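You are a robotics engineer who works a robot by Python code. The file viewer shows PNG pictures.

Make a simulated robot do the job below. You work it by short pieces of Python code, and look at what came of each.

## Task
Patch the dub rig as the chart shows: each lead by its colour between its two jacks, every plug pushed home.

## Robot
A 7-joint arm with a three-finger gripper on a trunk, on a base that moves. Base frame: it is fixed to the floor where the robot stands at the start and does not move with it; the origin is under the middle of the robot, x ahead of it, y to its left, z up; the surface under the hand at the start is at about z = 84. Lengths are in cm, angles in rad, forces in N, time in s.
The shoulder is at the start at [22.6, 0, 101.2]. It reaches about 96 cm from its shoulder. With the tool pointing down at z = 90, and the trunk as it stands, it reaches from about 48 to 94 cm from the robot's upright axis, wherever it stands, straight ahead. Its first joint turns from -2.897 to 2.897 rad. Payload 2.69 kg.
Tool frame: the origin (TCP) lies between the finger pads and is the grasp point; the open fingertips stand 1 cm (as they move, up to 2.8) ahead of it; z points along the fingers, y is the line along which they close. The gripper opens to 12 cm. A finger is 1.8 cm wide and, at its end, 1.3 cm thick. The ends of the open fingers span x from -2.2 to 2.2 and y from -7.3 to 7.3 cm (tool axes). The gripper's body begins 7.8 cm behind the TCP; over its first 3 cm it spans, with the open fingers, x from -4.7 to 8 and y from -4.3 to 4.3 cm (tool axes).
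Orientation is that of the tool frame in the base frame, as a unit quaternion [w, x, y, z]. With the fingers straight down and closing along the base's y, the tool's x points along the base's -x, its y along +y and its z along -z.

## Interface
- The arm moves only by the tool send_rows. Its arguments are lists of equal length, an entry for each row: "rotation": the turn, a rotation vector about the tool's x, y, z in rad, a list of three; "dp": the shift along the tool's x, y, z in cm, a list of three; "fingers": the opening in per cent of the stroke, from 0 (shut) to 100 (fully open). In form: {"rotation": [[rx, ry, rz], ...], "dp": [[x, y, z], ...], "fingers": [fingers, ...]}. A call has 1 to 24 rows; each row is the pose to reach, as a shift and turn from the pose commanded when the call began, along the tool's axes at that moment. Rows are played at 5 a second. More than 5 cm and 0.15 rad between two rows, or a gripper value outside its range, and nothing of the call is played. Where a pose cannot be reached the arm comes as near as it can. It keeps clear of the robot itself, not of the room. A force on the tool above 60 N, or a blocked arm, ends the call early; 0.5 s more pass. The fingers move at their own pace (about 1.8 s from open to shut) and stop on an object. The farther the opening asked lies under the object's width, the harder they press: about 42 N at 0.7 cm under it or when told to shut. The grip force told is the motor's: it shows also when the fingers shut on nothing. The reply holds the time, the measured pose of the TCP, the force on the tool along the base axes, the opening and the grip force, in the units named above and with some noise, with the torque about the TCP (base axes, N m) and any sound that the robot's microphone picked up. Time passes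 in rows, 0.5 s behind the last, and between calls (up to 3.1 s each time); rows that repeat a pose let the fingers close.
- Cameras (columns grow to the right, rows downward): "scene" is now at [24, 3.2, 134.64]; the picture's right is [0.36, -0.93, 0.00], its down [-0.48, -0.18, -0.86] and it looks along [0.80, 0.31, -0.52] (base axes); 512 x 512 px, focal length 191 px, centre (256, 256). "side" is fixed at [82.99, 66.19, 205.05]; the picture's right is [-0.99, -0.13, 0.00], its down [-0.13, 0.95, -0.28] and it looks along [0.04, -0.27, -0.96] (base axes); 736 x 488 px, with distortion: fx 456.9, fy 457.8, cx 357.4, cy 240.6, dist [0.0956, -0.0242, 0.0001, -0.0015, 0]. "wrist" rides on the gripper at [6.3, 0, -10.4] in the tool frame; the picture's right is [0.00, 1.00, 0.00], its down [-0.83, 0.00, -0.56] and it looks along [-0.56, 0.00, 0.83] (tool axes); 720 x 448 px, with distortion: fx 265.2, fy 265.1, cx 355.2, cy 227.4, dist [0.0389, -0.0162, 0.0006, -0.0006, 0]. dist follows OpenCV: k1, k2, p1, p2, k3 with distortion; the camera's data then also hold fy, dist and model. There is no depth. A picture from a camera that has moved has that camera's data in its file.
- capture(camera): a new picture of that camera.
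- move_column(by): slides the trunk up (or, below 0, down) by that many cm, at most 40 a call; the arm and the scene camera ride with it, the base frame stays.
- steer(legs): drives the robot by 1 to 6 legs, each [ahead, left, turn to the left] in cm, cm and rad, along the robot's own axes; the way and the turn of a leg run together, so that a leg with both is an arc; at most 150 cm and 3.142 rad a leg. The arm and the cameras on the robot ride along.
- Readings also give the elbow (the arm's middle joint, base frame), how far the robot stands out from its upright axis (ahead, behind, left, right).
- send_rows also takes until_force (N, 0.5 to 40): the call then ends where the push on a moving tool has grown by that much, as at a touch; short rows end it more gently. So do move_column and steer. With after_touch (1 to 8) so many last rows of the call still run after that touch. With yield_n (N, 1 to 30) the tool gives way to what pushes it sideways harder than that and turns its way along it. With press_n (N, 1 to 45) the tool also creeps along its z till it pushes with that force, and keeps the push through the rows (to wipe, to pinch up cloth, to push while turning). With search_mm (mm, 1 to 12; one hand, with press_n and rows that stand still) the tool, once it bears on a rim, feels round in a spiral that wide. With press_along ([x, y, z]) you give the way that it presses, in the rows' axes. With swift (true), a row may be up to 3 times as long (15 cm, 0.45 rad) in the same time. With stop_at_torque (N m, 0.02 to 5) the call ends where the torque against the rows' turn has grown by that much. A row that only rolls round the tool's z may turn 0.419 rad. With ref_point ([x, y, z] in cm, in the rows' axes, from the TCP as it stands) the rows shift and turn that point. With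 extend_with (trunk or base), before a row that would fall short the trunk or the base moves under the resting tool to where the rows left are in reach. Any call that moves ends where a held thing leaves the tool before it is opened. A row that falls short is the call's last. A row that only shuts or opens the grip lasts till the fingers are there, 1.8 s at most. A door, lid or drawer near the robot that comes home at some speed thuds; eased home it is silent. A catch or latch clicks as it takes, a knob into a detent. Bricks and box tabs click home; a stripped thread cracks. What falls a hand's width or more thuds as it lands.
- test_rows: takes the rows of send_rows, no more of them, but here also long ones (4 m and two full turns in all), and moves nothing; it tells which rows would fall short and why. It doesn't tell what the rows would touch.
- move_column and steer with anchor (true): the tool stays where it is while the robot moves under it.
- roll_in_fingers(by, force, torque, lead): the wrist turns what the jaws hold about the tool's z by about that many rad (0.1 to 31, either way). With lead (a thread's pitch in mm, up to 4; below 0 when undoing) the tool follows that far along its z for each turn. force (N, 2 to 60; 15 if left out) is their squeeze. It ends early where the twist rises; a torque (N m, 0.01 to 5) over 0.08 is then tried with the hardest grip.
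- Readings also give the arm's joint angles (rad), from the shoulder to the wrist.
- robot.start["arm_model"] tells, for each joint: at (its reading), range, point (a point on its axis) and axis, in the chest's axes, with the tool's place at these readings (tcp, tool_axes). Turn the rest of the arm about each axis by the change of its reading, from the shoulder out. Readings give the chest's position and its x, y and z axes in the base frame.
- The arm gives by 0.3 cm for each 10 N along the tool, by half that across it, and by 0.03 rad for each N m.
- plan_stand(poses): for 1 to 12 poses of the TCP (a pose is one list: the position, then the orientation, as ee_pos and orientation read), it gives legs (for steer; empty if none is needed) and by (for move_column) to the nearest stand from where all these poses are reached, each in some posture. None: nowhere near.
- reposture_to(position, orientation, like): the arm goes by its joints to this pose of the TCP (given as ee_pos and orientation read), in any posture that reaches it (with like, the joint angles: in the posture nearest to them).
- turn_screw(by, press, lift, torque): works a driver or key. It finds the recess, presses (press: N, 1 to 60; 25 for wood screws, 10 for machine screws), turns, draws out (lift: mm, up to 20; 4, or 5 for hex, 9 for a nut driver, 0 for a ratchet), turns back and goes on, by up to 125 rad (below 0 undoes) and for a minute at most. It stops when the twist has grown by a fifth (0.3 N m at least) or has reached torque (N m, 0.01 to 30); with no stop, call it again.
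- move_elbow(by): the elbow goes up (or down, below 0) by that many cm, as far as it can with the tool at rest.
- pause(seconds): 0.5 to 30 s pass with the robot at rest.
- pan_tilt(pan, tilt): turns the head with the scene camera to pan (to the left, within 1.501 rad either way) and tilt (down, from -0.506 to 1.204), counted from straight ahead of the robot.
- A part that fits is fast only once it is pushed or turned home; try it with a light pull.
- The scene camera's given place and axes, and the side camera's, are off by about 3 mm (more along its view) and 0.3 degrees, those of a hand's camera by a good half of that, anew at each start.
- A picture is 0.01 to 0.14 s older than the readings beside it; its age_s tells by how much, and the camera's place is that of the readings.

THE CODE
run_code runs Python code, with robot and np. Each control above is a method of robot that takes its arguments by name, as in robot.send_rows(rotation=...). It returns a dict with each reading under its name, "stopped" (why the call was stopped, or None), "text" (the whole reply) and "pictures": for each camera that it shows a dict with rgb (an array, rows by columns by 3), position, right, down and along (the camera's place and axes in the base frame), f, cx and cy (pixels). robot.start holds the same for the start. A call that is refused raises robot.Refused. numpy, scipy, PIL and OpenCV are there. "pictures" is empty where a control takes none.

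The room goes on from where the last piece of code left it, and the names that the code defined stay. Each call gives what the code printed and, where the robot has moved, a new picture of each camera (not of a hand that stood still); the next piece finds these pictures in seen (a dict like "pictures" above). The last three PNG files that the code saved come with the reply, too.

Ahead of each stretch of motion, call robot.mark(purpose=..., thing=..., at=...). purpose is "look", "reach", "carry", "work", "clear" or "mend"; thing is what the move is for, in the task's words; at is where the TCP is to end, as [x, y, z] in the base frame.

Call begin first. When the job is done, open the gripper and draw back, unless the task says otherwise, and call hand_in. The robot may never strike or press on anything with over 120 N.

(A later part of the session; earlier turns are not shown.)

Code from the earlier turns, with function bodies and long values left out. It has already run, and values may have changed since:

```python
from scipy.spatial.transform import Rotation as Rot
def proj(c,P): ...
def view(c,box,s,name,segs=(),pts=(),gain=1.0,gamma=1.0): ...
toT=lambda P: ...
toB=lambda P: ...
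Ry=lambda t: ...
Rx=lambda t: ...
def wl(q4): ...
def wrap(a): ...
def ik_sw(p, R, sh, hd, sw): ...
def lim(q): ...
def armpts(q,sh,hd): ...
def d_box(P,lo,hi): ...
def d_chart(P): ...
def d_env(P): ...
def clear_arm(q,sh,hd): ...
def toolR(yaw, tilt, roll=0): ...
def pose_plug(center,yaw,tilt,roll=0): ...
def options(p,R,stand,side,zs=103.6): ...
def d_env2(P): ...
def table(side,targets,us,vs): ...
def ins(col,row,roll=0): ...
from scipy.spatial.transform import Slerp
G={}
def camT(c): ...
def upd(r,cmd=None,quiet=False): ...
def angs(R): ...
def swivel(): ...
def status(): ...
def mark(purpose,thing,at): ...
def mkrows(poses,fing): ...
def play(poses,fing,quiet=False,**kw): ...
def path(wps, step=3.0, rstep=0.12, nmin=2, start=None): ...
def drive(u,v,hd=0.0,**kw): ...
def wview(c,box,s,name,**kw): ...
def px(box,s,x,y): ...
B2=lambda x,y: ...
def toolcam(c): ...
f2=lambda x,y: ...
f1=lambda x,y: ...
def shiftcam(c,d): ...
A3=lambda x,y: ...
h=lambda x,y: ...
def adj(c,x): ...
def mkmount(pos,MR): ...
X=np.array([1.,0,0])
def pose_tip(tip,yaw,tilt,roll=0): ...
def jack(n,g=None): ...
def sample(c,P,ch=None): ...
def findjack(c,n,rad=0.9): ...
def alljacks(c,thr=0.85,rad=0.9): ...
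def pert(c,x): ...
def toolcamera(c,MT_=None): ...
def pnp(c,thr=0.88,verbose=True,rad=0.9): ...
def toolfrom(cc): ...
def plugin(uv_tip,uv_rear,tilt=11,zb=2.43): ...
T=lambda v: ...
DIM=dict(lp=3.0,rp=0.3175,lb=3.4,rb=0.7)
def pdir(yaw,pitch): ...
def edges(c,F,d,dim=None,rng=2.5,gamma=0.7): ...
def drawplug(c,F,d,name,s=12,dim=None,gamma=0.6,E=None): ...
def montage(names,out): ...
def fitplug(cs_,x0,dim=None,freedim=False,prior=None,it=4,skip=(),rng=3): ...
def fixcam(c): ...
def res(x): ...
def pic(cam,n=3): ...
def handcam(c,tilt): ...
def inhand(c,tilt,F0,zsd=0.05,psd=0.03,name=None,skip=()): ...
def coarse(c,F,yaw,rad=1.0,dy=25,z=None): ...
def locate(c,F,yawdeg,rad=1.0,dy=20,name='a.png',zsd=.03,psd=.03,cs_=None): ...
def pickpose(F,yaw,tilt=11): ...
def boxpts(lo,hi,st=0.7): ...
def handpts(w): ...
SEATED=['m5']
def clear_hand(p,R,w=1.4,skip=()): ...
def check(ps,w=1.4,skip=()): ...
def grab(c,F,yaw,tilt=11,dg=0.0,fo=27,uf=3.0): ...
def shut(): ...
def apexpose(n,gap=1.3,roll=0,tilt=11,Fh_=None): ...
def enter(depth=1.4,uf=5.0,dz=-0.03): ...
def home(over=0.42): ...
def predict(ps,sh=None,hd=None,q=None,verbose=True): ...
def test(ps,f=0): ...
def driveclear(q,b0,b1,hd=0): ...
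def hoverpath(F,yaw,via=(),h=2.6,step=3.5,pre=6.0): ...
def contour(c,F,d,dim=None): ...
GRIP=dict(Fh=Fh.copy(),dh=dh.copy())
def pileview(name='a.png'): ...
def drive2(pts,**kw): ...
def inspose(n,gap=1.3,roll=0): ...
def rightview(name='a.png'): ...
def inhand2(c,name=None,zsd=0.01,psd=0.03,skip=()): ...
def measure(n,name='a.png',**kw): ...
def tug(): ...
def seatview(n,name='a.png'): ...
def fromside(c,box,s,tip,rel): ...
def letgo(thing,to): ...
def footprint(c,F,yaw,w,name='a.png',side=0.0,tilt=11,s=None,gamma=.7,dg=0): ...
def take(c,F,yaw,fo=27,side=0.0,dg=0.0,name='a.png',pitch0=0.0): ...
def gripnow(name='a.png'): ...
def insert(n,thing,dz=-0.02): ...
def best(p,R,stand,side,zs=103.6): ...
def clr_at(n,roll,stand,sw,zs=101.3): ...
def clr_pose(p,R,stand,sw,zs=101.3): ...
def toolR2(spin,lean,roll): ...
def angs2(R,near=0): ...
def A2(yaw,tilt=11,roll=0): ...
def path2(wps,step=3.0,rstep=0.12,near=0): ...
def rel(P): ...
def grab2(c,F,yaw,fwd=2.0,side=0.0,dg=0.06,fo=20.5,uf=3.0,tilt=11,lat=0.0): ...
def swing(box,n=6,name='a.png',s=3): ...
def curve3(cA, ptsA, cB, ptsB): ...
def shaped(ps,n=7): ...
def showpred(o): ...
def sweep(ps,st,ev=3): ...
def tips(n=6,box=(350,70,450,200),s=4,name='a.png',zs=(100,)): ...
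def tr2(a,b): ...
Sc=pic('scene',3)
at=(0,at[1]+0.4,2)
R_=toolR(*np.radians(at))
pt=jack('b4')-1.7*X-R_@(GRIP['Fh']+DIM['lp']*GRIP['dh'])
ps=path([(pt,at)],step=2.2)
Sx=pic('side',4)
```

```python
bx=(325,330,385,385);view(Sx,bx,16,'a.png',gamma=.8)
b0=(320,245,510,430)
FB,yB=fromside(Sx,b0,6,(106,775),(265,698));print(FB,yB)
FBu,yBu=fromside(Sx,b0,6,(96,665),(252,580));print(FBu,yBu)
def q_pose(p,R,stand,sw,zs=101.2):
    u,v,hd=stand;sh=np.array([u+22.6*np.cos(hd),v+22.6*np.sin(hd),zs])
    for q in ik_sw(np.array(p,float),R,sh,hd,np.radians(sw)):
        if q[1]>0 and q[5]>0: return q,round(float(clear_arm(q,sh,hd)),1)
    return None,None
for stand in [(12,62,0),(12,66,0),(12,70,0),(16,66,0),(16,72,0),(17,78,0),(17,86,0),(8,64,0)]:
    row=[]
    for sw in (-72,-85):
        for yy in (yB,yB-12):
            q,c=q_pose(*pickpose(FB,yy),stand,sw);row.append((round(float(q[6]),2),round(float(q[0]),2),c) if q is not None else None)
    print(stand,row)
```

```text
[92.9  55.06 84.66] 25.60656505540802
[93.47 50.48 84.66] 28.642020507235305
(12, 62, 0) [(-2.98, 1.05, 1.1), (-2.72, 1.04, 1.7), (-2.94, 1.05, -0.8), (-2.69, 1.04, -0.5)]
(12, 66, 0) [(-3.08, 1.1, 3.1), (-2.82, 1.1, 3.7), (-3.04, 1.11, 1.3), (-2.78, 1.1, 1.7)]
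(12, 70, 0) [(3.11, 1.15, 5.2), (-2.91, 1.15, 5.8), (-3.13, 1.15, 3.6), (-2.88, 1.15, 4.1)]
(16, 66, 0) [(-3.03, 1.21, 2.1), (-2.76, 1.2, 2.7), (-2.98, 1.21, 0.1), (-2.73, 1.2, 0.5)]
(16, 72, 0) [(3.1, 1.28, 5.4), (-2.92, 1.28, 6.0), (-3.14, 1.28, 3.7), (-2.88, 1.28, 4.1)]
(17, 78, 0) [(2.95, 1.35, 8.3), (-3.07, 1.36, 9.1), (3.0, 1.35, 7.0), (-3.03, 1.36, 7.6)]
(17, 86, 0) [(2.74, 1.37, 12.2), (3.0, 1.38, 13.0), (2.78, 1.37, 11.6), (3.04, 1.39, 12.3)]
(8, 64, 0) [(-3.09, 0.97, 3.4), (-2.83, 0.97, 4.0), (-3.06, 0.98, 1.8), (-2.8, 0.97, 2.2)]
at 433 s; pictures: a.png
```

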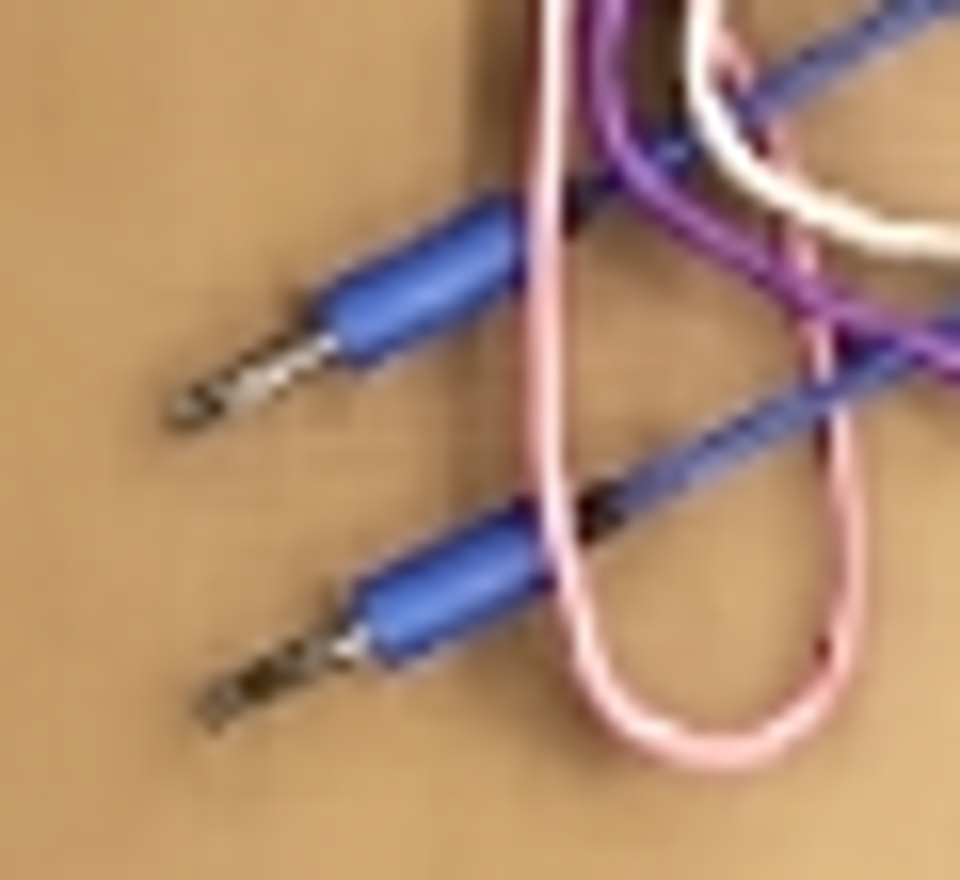

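```python
def letgo2(thing,to,f=22):
    mark('clear',thing,to);play([(G['pc']+[0.1,0,0],G['Rc'].copy())],f,quiet=True)
letgo2('red lead, first plug',(82,-26,119))
p=G['pc'].copy()
ps=path([(p+[-1.2,0,2],(0,12.3,2)),((86.5,2.3,99),(0,12.5,2)),((85,1.5,109),(0,16,1)),((83.5,-8,117),(-3,24,0)),((83,-26,119),(-8,27,0))],step=3.8)
check(ps,2.6);o=predict(ps)
play(ps,[22]*7+[27]*(len(ps)-7))
driveclear(G['q'],G['base'],(12,68.5))
mark('reach','blue lead, first plug',pickpose(FB,yB)[0])
drive(12,68.5,0)
yh=yB-10
pg,_=pickpose(FB,yB)
ps=path([((87,55,104),(6,17,0)),(pg+[1.2,0.6,8.5],(yh,11,0)),(pg+[2.0,1.0,4.6],(yh,11,0))],step=3.5)
check(ps,3.2);o=predict(ps);showpred(o);test(ps,27)
```

```text
n 15 {'rig': (1.0, 0), 'm5': (1.4, 0), 't5': (0.8, 0), 'b3': (2.7, 0), 'm3': (1.5, 0), 'b4': (0.4, 0), 'wrist-chart': 15.4}
pred q_end [ 1.18  1.95 -0.78  1.73 -1.38  1.93 -2.29] sw [-83, -83, -83, -83, -86, -92, -98, -103] -103 min clr 3.1 min lim 0.07
t=437.1 stop=None p=[ 82.96 -25.87 119.23] ang=[-7.82 26.93 -0.24] err=[-0.04  0.13  0.23] w=3.19 gf=0.0 F=[-0.06  0.31 -1.  ] M=[-0.01 -0.01 -0.01]
   q=[ 1.2   1.98 -0.79  1.72 -1.35  1.91 -2.3 ] sw=-101 E=[ 52.72 -44.85 117.52] W=[ 72.38 -24.59 140.13] sh=[ 38.84 -15.79 101.04] hd=-0.004 clr=14.6
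    {"joints allow a turn about the tool's z of": [1.222, -0.698]}
drive clearance arm/hand [12.55  8.23]
t=444.1 stop=None p=[ 78.39  58.99 119.2 ] ang=[-7.49 26.82 -0.16] err=[0. 0. 0.] w=3.19 gf=0.0 F=[-1.24  1.46 -0.4 ] M=[-0.02  0.01  0.  ]
   q=[ 1.2   1.98 -0.79  1.72 -1.35  1.91 -2.3 ] sw=-100 E=[ 48.18  39.87 117.5 ] W=[ 67.62  60.42 140.05] sh=[ 33.92  68.73 100.99] hd=0.007 clr=16.0
n 11 {'wrist-chart': 26.0}
pred q_end [ 1.01  1.61 -1.25  1.49 -1.6   1.7  -2.92] sw [-100, -102, -102, -102, -102, -102, -102, -102, -102, -102, -102] -102 min clr 2.5 min lim 0.07
sw [-100, -102, -102, -102, -102, -102, -102, -102, -102, -102, -102]
clr [15.5, 13.9, 12.5, 10.8, 9.0, 7.2, 5.6, 4.3, 3.4, 2.7, 2.5]
q5 [-1.4, -1.4, -1.4, -1.4, -1.5, -1.5, -1.5, -1.5, -1.5, -1.6, -1.6]
lim [0.12, 0.13, 0.16, 0.18, 0.21, 0.22, 0.23, 0.13, 0.07, 0.07, 0.08]
every row is in reach
at 444 s; pictures: scene, wrist, side
```

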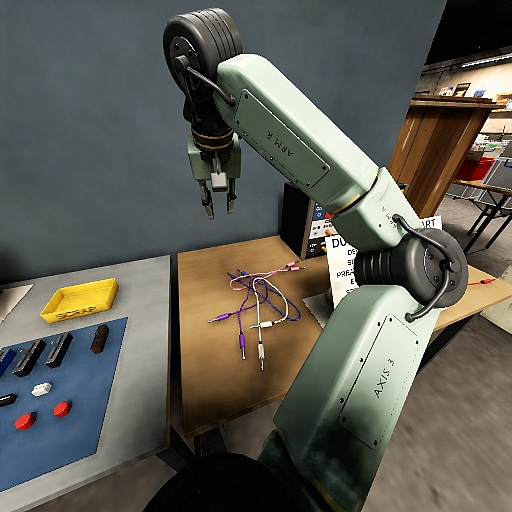

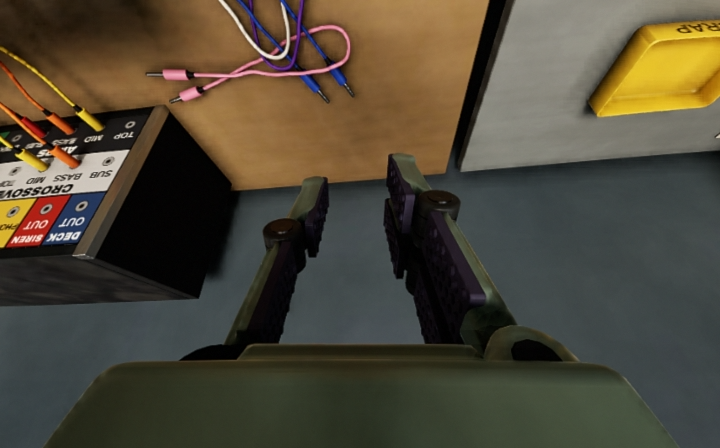

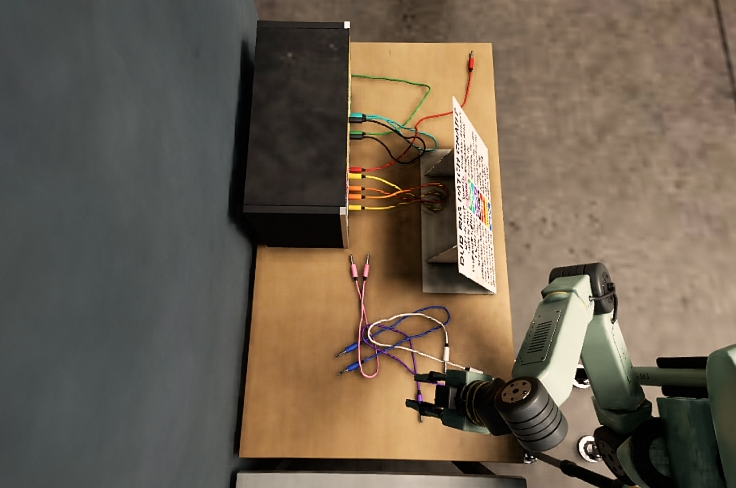

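```python
W0=pic('wrist',4)
print([clr_pose(*pickpose(FB,yh),(11.3,68.6,0),-sw) for sw in (70,80,90,100,110)])
play(ps,27)
Wh=pic('wrist',4)
F,y=locate(Wh,FB,yB,rad=.7,psd=.1,zsd=.005)
footprint(Wh,F,y,3.2,'b.png')
view(W0,(200,0,400,130),6,'c.png',gamma=.85)
```

```text
[(10.9, 5.5, 0.06, 1.11), (8.5, 4.1, 0.09, 1.12), (5.9, 2.8, 0.11, 1.11), (3.4, 1.7, 0.11, 1.09), (1.2, 0.8, 0.1, 1.05)]
t=446.8 stop=None p=[92.14 54.75 91.73] ang=[15.67 11.01 -0.04] err=[0.04 0.03 0.  ] w=3.19 gf=0.1 F=[-0.22 -0.17 -0.6 ] M=[-0.   -0.01  0.02]
   q=[ 1.02  1.65 -1.3   1.5  -1.55  1.66 -2.92] sw=-98 E=[ 55.65  40.04 104.72] W=[ 87.7   53.56 114.65] sh=[ 33.95  68.73 100.9 ] hd=0.007 clr=2.8
    {"joints allow a turn about the tool's z of": [5.934, 0.0]}
plug F [92.96 55.1  84.66] yaw,pitch [26.08 -1.01] rms 0.46
at 447 s; pictures: scene, wrist, side, a.png, b.png, c.png
```

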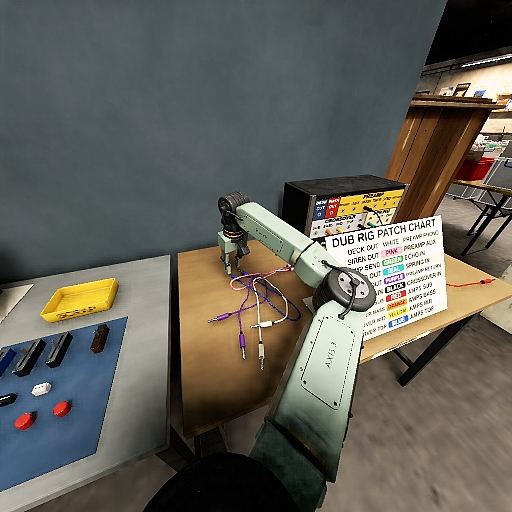

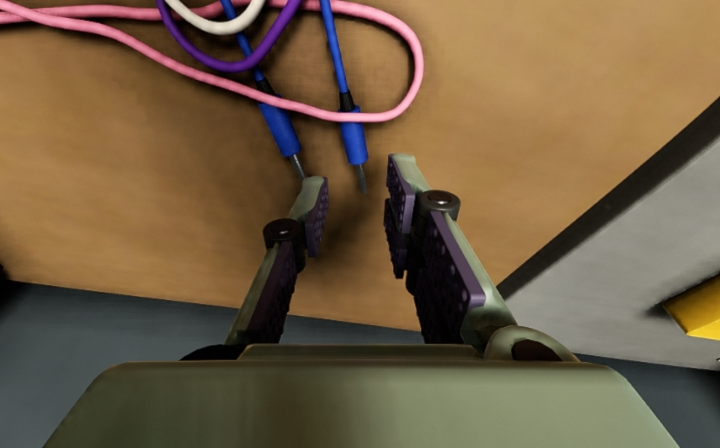

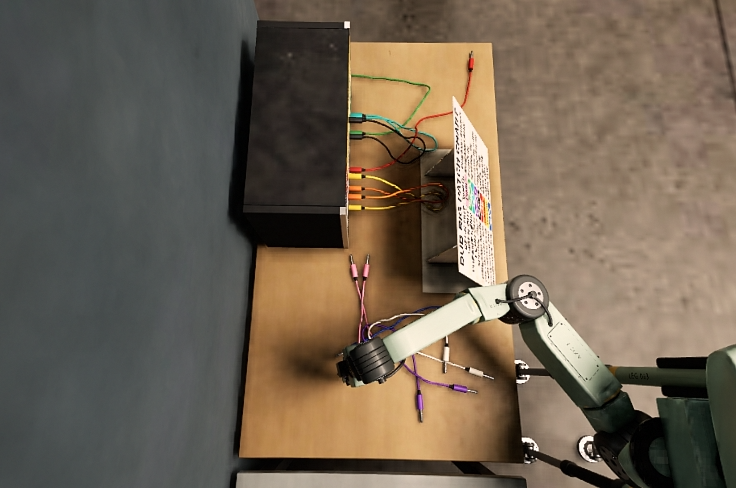

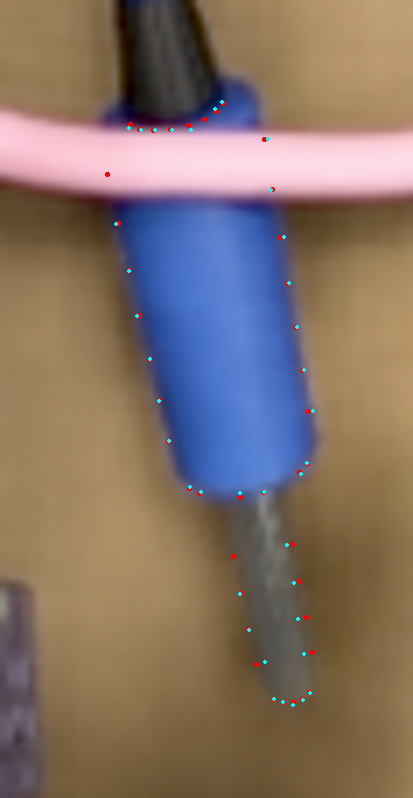

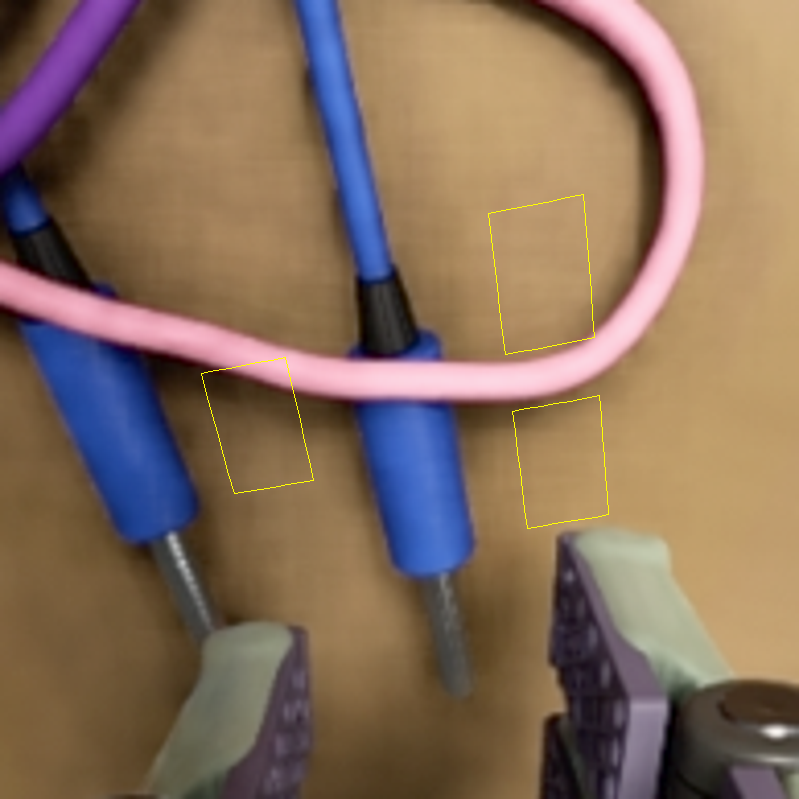

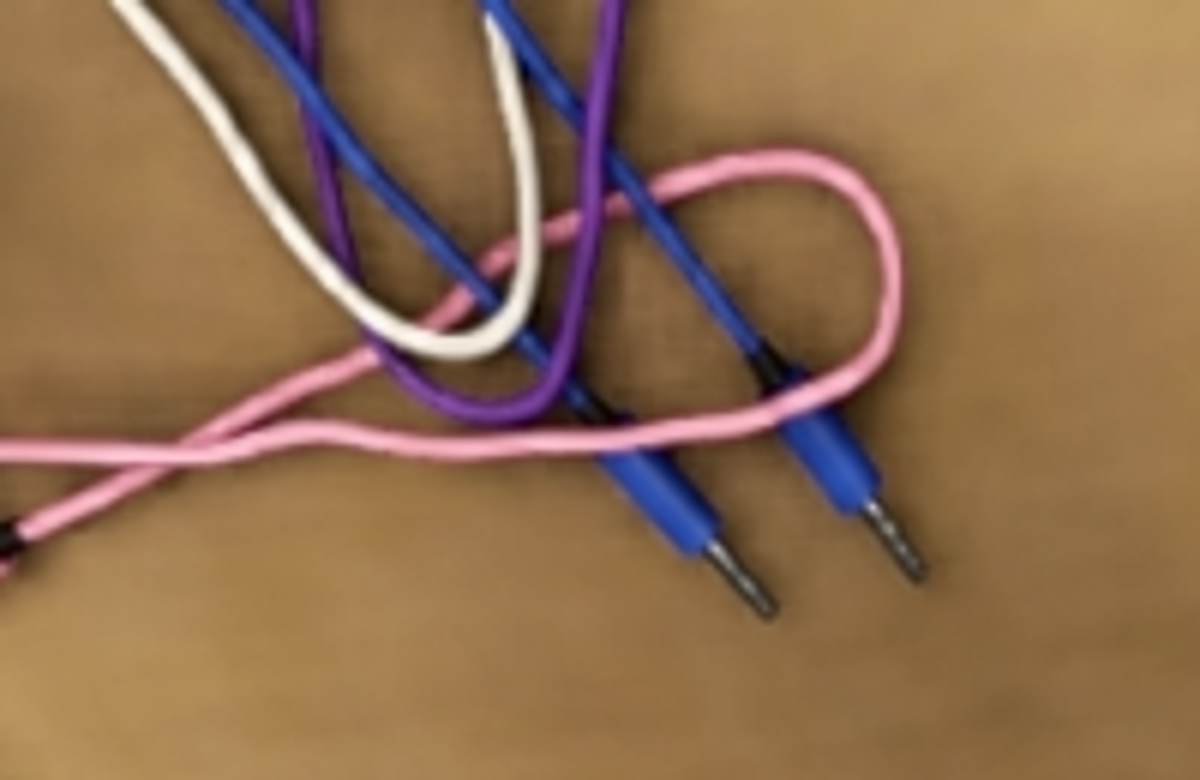

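```python
y2=15.6;C=F-2.4*pdir(np.radians(y),0);F2=C+2.4*pdir(np.radians(y2),0)
def grab3(c,F,yaw,fwd=2.0,side=0.0,dg=0.06,fo=20.5,uf=3.0,tilt=11,lat=0.0):
    pt,Rt=toolfrom(c);pg,Rg=pickpose(F,yaw,tilt);dd=pdir(np.radians(yaw),0);pg=pg-dg*dd+side*Rg[:,1];d=pg-pt
    p=G['pc'].copy();Rn=Rg@Rt.T@G['Rc'];e=p+d;H=-d[2];print('delta',d)
    off=fwd*dd+lat*Rg[:,1];sl=Slerp([0,1],Rot.from_matrix([G['Rc'],Rn]))
    zs=list(np.arange(H-0.5,0.6,-0.5))+[0.4];ps=[]
    for i,z in enumerate(zs):
        t=min(1,(i+1)/2);ps.append((p+(np.r_[d[:2],0]+off)*t+[0,0,z-H],sl(t).as_matrix()))
    ps+=[(e+off*t+[0,0,z],Rn) for t,z in [(.92,.3),(.76,.26),(.58,.24),(.4,.22),(.22,.2),(.07,.17),(0,.1),(0,0),(0,-.1),(0,-.2),(0,-.3),(0,-.38)]]
    r=play(ps,fo,until_force=uf,quiet=True);print(len(ps),'touch' if r['stopped'] else 'NO TOUCH',G['p'],G['F'],G['p']-e)
    return bool(r['stopped']) and abs(G['p'][2]-87.12)<0.3 and np.linalg.norm((G['p']-e)[:2])<0.5
ok=grab3(Wh,F2,y2,fwd=2.5,lat=0.42,fo=24.5)
print(ok);status()
Wl=pic('wrist',4);view(Wl,(270,90,450,280),5,'a.png',gamma=.7)
```

```text
delta [-2.   -0.92 -4.37]
20 touch [90.   53.92 87.2 ] [ 0.06 -0.31  0.6 ] [-0.1   0.12 -0.16]
True
t=451.4 stop=stopped in row 20: the force on the tool changed by as much as was asked; the commanded pose now lies on the row's line, as far along as the tool got p=[90.   53.92 87.2 ] ang=[14.98 11.01 -0.1 ] err=[0. 0. 0.] w=2.95 gf=0.8 F=[ 0.06 -0.31  0.6 ] M=[-0.01  0.03  0.01]
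   q=[ 1.1   1.59 -1.35  1.61 -1.59  1.6  -2.89] sw=-98 E=[ 53.4   38.27 102.36] W=[ 85.61  52.7  110.27] sh=[ 33.95  68.73 100.9 ] hd=0.007 clr=1.9
    {"joints allow a turn about the tool's z of": [5.934, 0.0], 'stopped in row 20': "the force on the tool changed by as much as was asked; the commanded pose now lies on the row's line, as far along as the tool got"}
at 451 s; pictures: scene, wrist, side, a.png
```

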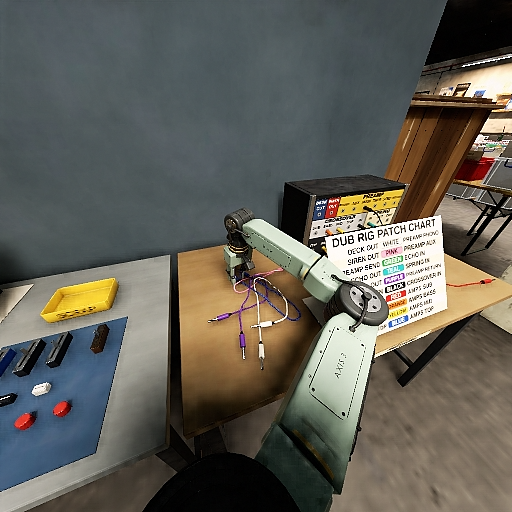

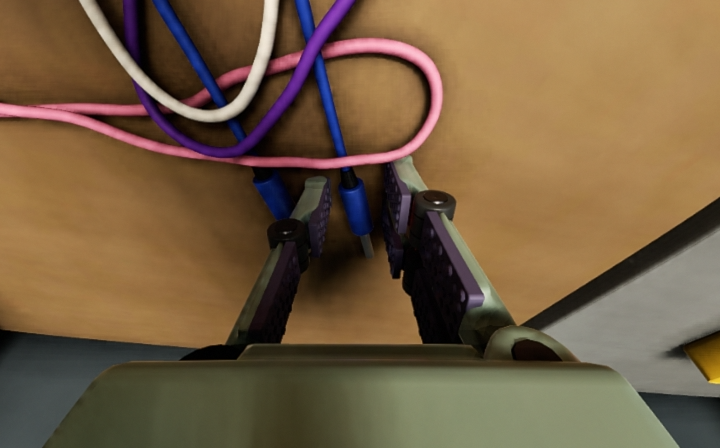

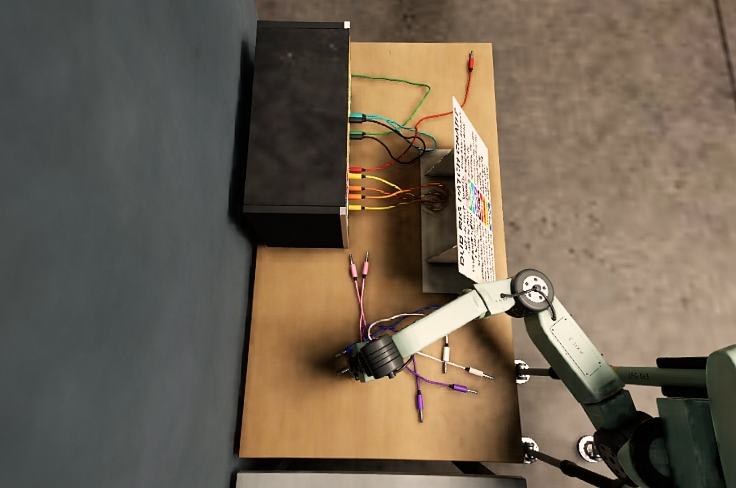

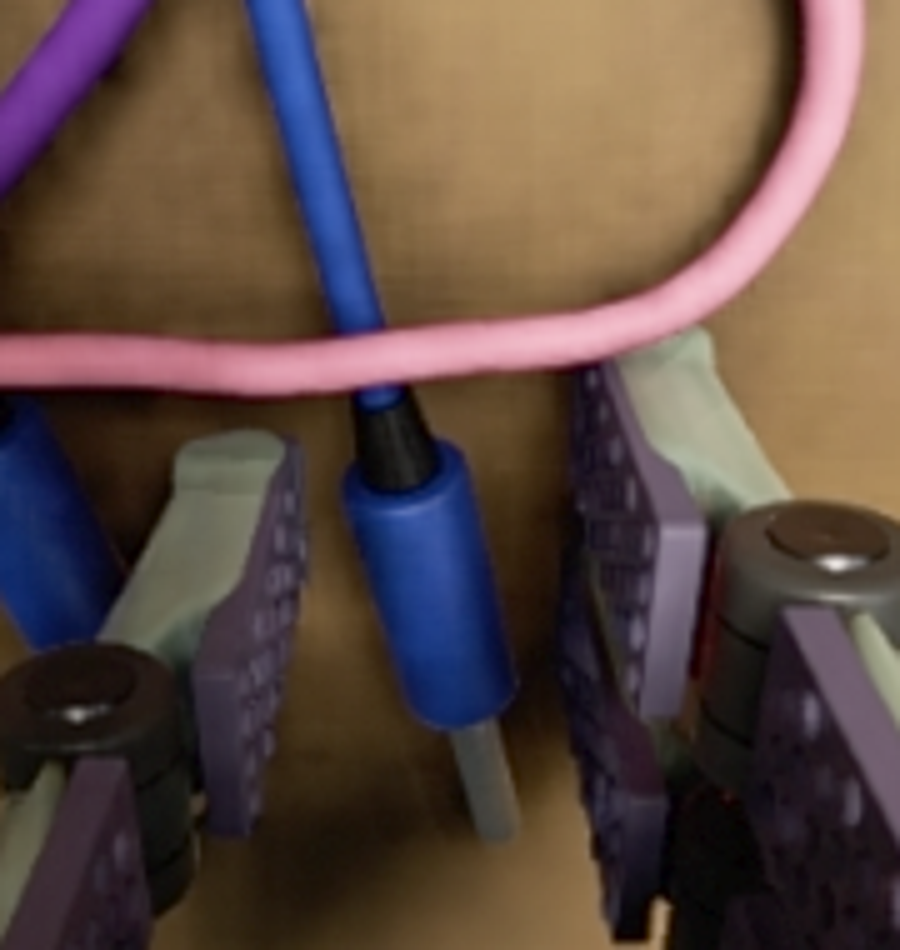

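```python
ok=gripnow();print(ok,GRIP)
if ok:
    p=G['pc'].copy()
    ps=path([(p+[1.5,0.8,4],(13,12,0)),((92,57,103),(3,28,0)),((87,57,117),(-8,52,0)),((81,55,130),(-16,72,0))],step=3.0)
    o=predict(ps);showpred(o);test(ps,0)
```

```text
t=452.9 stop=None p=[90.03 53.86 87.19] ang=[14.97 11.12 -0.08] err=[ 0.03 -0.05  0.12] w=1.47 gf=41.8 F=[-0.47  0.26  2.3 ] M=[ 0.02 -0.05 -0.03]
   q=[ 1.11  1.59 -1.35  1.61 -1.59  1.6  -2.89] sw=-98 E=[ 53.33  38.23 102.3 ] W=[ 85.58  52.58 110.21] sh=[ 33.94  68.73 100.91] hd=0.007 clr=1.8
    {"joints allow a turn about the tool's z of": [5.934, 0.0]}
in hand: F [-2.58  0.01  2.91] yaw,pitch [ 0.19 -1.81] dz 0.0 rms 0.21
True {'Fh': array([-2.58,  0.01,  2.91]), 'dh': array([-0.98,  0.  ,  0.22])}
pred q_end [ 1.4   1.95 -0.68  1.99 -1.91  1.51 -2.16] sw [-98, -98, -98, -98, -98, -98, -98, -98, -98] -98 min clr 2.1 min lim 0.12
sw [-98, -98, -98, -98, -98, -98, -98, -98, -98, -98, -98, -98, -98, -98, -98, -98, -98]
clr [2.1, 2.6, 3.4, 4.2, 5.2, 6.3, 7.6, 9.0, 10.6, 12.2, 13.7, 15.1, 16.4, 17.7, 17.7, 17.7, 17.7]
q5 [-1.6, -1.6, -1.6, -1.5, -1.6, -1.6, -1.6, -1.6, -1.7, -1.7, -1.7, -1.8, -1.8, -1.8, -1.9, -1.9, -1.9]
lim [0.12, 0.14, 0.18, 0.25, 0.32, 0.39, 0.38, 0.36, 0.34, 0.33, 0.31, 0.29, 0.27, 0.26, 0.24, 0.22, 0.22]
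every row is in reach
at 453 s; pictures: scene, wrist, side, a.png
```

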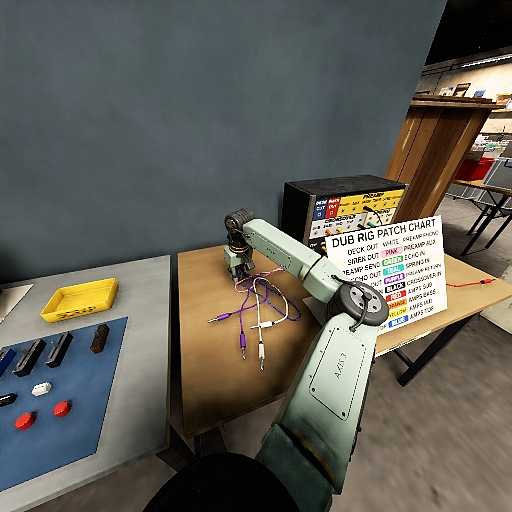

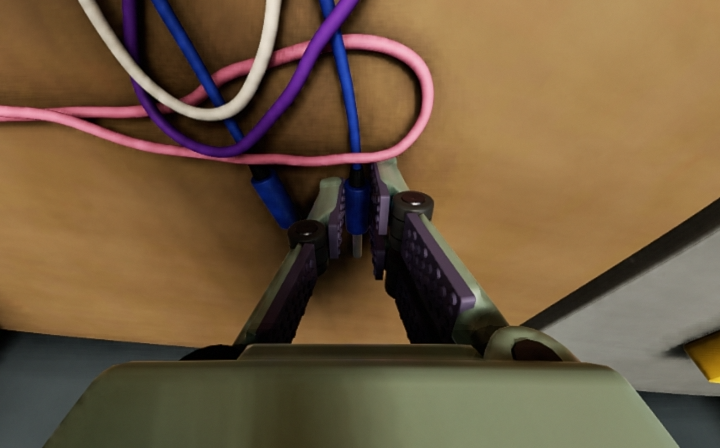

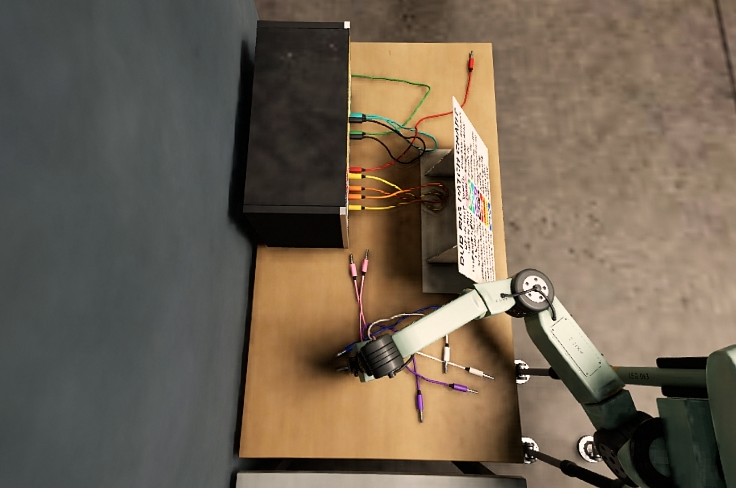

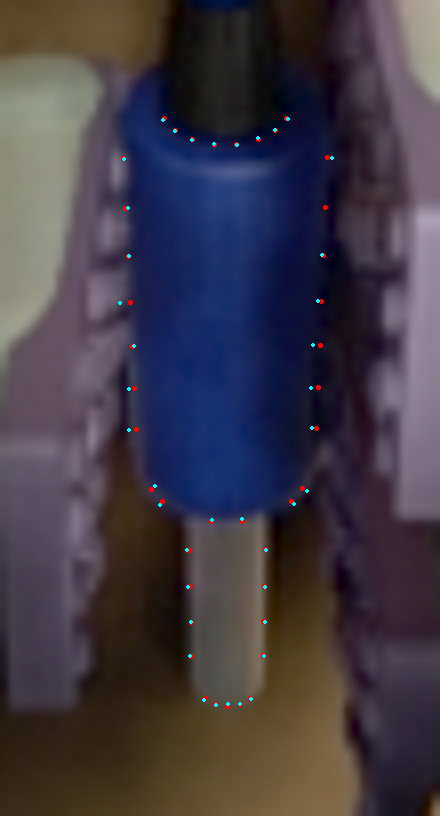

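```python
ps=path([((93,55.3,89.5),(13,14,0)),((97,57,96),(6,28,0)),((97,57.5,107),(-2,48,0)),((91,56.5,120),(-10,66,0)),((84,54,131),(-17,77,0))],step=3.0)
o=predict(ps);test(ps,0)
mark('carry','blue lead, first plug to CROSSOVER TOP',inspose('m4',1.7,0)[0])
play(ps,0)
Sc=pic('scene',3);view(Sc,(170,160,340,380),4.5,'a.png',gamma=.85)
pileview('b.png')
```

```text
pred q_end [ 1.36  1.93 -0.74  1.96 -2.04  1.44 -2.15] sw [-98, -98, -98, -98, -98, -98, -98] -98 min clr 2.0 min lim 0.12
every row is in reach
t=457.0 stop=None p=[ 84.02  54.12 130.82] ang=[-16.67  76.82   0.24] err=[ 0.02  0.12 -0.18] w=1.47 gf=42.1 F=[ 0.47 -1.16  0.2 ] M=[0.   0.02 0.05]
   q=[ 1.37  1.94 -0.74  1.97 -2.04  1.44 -2.16] sw=-98 E=[ 43.11  37.27 116.17] W=[ 61.84  60.79 136.28] sh=[ 33.95  68.74 100.87] hd=0.007 clr=17.6
    {"joints allow a turn about the tool's z of": [5.76, -0.349]}
at 457 s; pictures: scene, wrist, side, a.png, b.png
```

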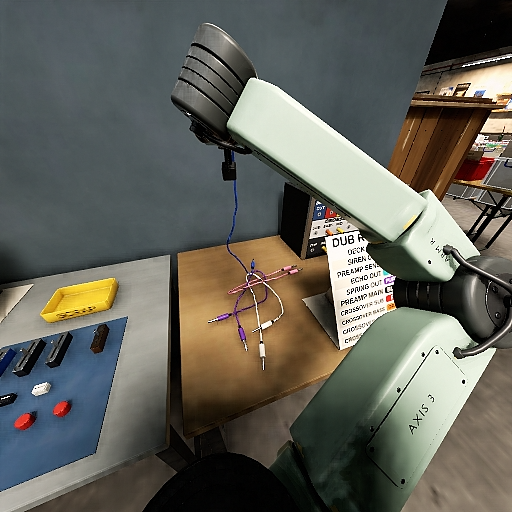

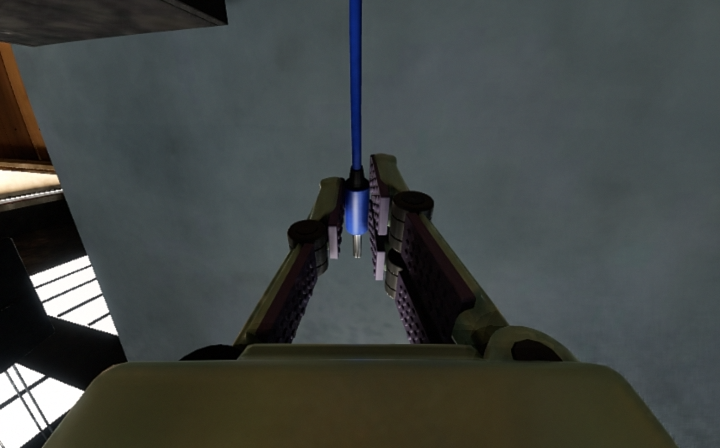

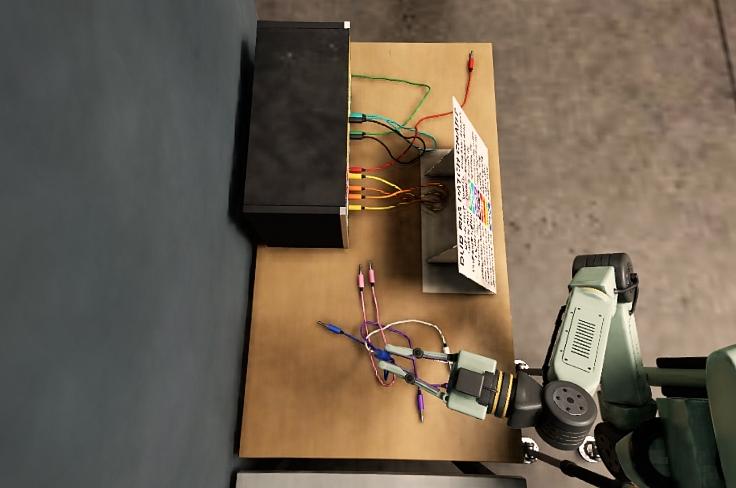

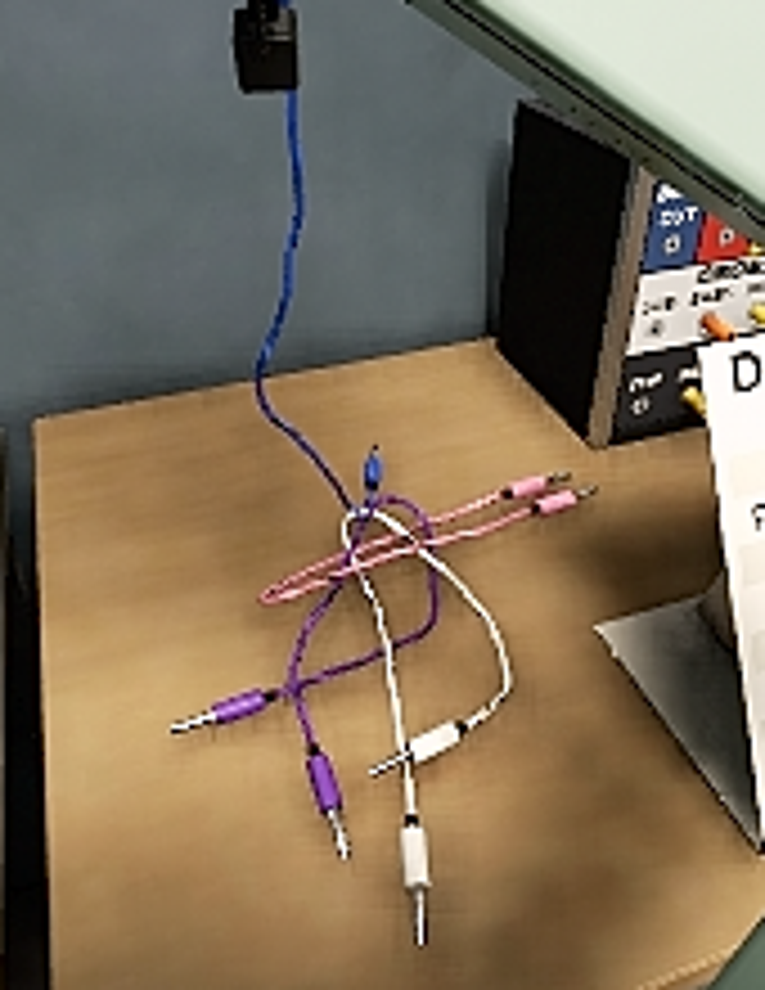

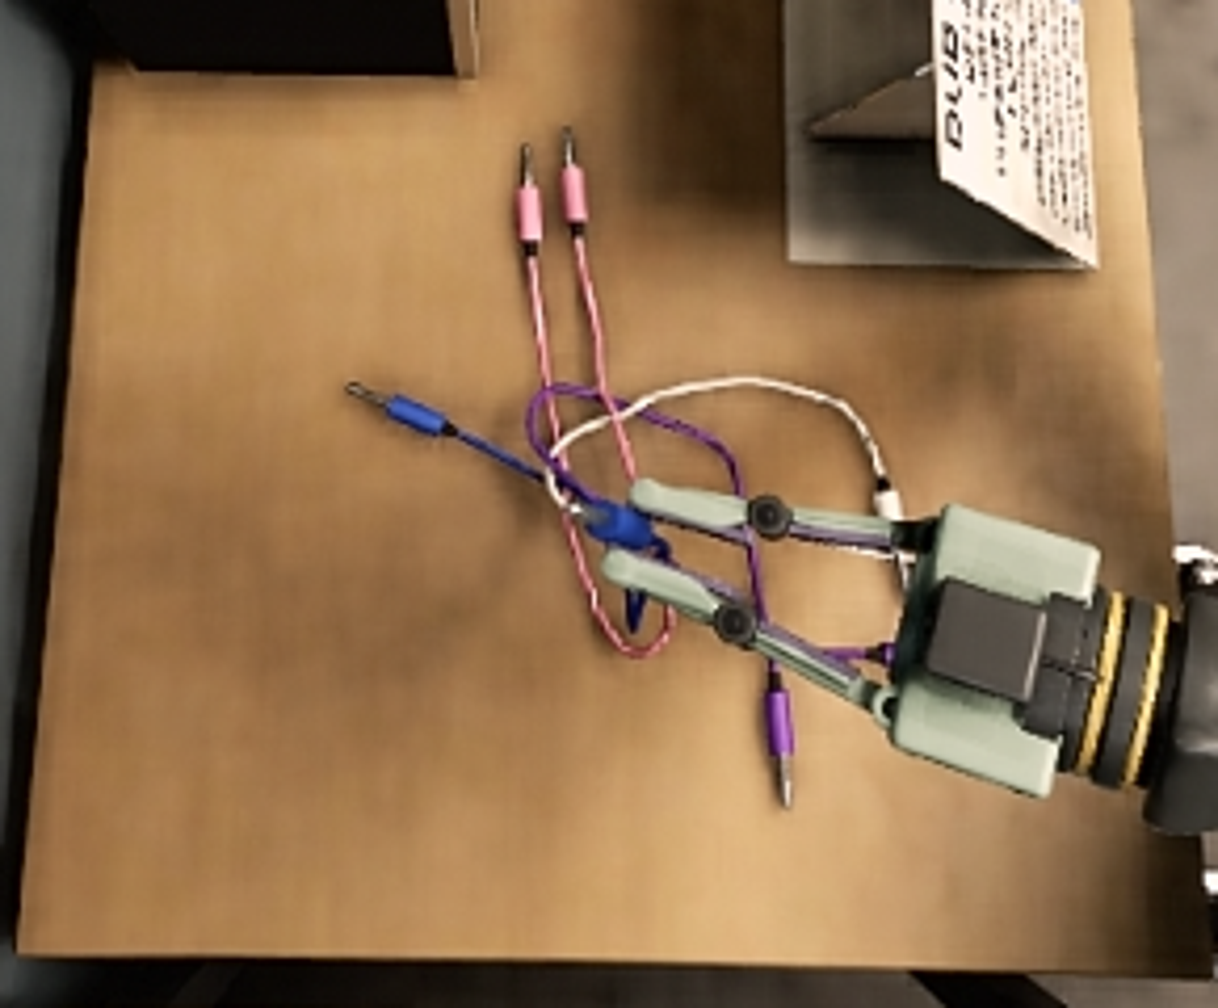

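```python
ps=path([((80,55.5,140),(-17,86,0)),((80,55,152),(-17,98,0))],step=2.8)
o=predict(ps);test(ps,0)
play(ps,0)
Sc=pic('scene',2);view(Sc,(170,160,340,380),4.5,'a.png',gamma=.85)
pileview('b.png')
```

```text
pred q_end [ 1.32  2.14 -0.56  1.66 -2.16  1.3  -2.29] sw [-98, -98, -98, -98, -98, -98, -98, -98, -99, -101] -101 min clr 17.6 min lim 0.03
every row is in reach
t=459.6 stop=None p=[ 80.04  55.13 152.02] ang=[-16.91  98.07   0.1 ] err=[0.04 0.13 0.02] w=1.47 gf=41.7 F=[0.64 0.33 0.  ] M=[-0.01  0.01  0.  ]
   q=[ 1.22  2.09 -0.52  1.66 -2.24  1.38 -2.35] sw=-109 E=[ 45.99  41.39 121.27] W=[ 57.52  61.95 148.7 ] sh=[ 33.96  68.73 100.87] hd=0.007 clr=17.6
    {"joints allow a turn about the tool's z of": [5.76, 0.0]}
at 461 s; pictures: scene, wrist, side, a.png, b.png
```

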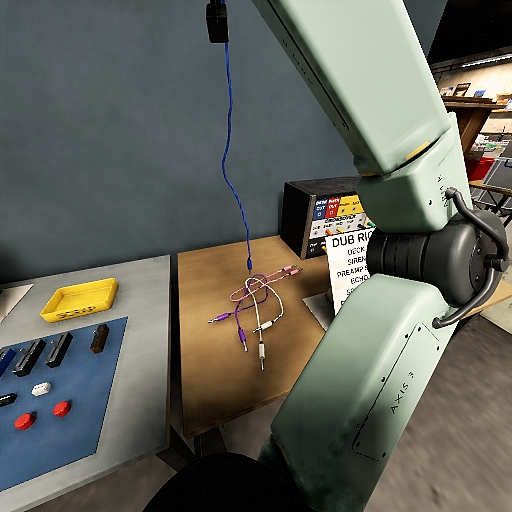

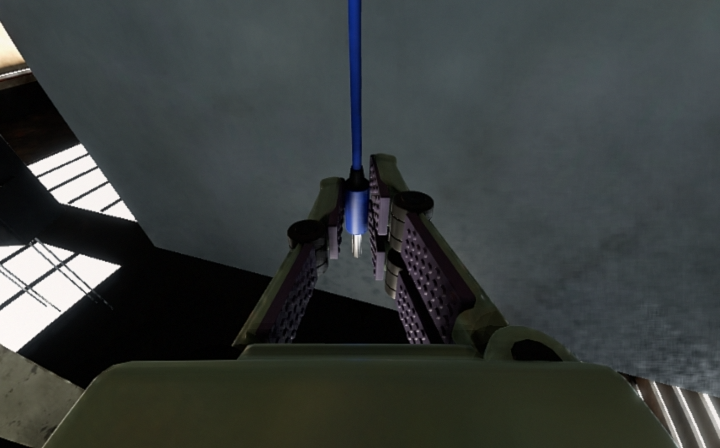

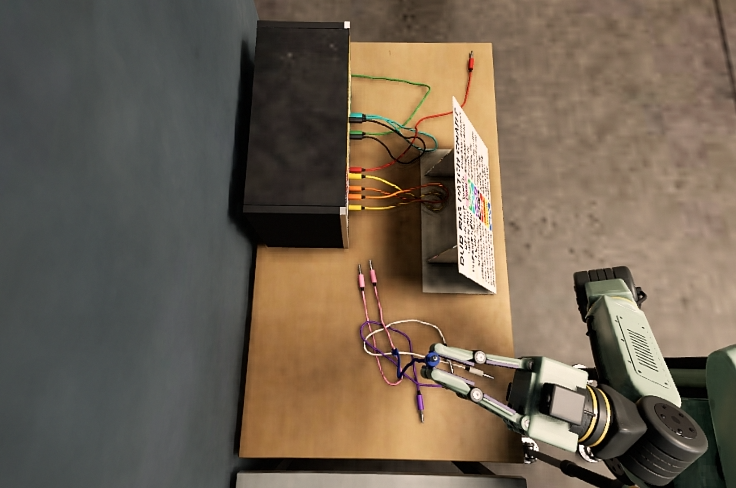

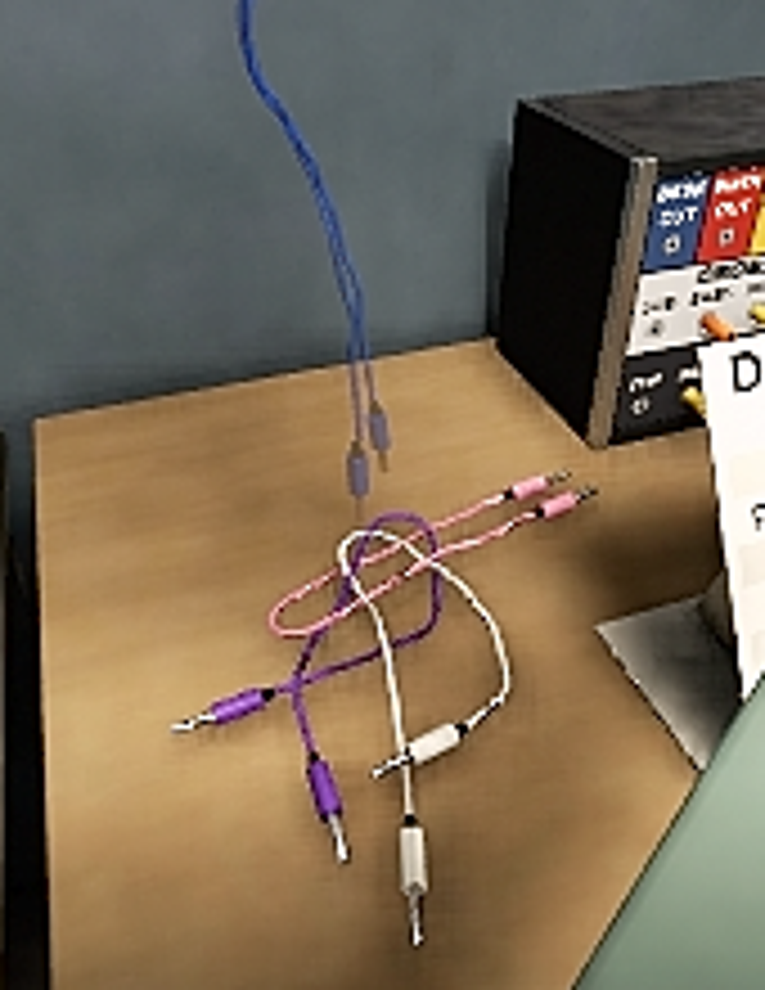

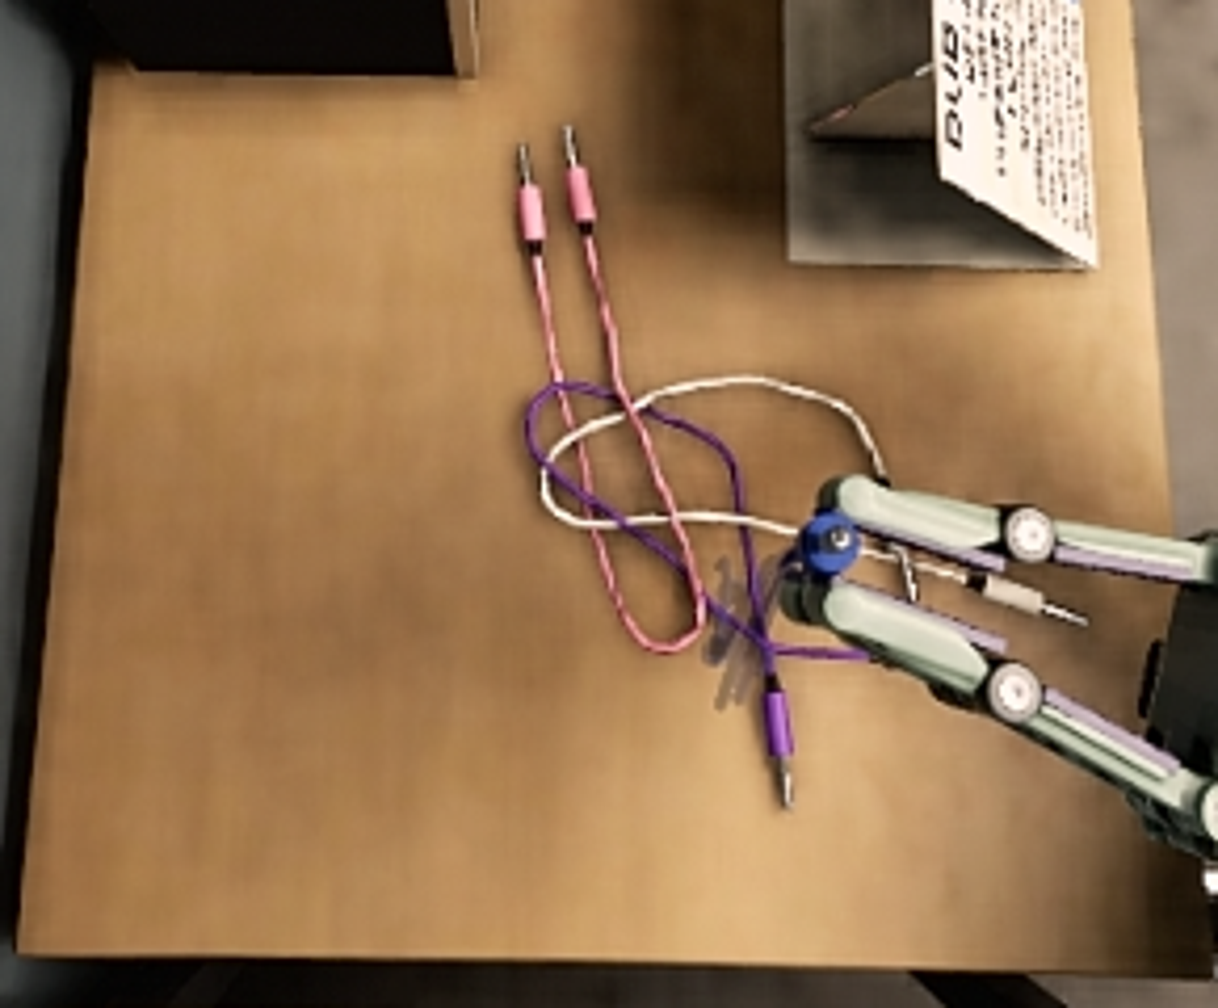

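```python
status();print(SEATED,GRIP)
ps=shaped(path([((76.5,53,163.3),(-20,111,0))],step=3.0))
o=predict(ps);test(ps,0)
play(ps,0)
swing((360,280,520,400),6)
for uu in (70,76,82,88): print(uu,(proj(Sx,np.array([uu,52,104.]))-[360,280])*3)
```

```text
t=459.6 stop=None p=[ 80.04  55.13 152.02] ang=[-16.91  98.07   0.1 ] err=[0.04 0.13 0.02] w=1.47 gf=41.7 F=[0.64 0.33 0.  ] M=[-0.01  0.01  0.  ]
   q=[ 1.22  2.09 -0.52  1.66 -2.24  1.38 -2.35] sw=-109 E=[ 45.99  41.39 121.27] W=[ 57.52  61.95 148.7 ] sh=[ 33.96  68.73 100.87] hd=0.007 clr=17.6
    {"joints allow a turn about the tool's z of": [5.76, 0.0]}
['m5', 't5', 'b6', 'b7', 'm6', 'b2', 'b3', 'm2', 'm3', 'b4'] {'Fh': array([-2.58,  0.01,  2.91]), 'dh': array([-0.98,  0.  ,  0.22])}
pred q_end [ 1.06  2.14 -0.4   1.44 -2.48  1.31 -2.55] sw [-109, -109, -109, -115, -121, -125] -125 min clr 17.6 min lim 0.02
every row is in reach
t=467.2 stop=None p=[ 76.4   53.29 163.34] ang=[-19.61 111.2    0.42] err=[-0.1   0.29  0.04] w=1.47 gf=42.1 F=[-0.12 -0.19  0.1 ] M=[-0.01  0.05 -0.04]
   q=[ 1.12  2.16 -0.42  1.45 -2.43  1.27 -2.51] sw=-121 E=[ 47.64  44.14 123.58] W=[ 55.53  60.65 154.79] sh=[ 33.95  68.74 100.87] hd=0.007 clr=17.6
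    {"joints allow a turn about the tool's z of": [5.76, -0.524]}
70 [278.55 228.22]
76 [193.58 226.18]
82 [109.02 224.38]
88 [ 24.7  222.81]
at 469 s; pictures: scene, wrist, side, a.png
```

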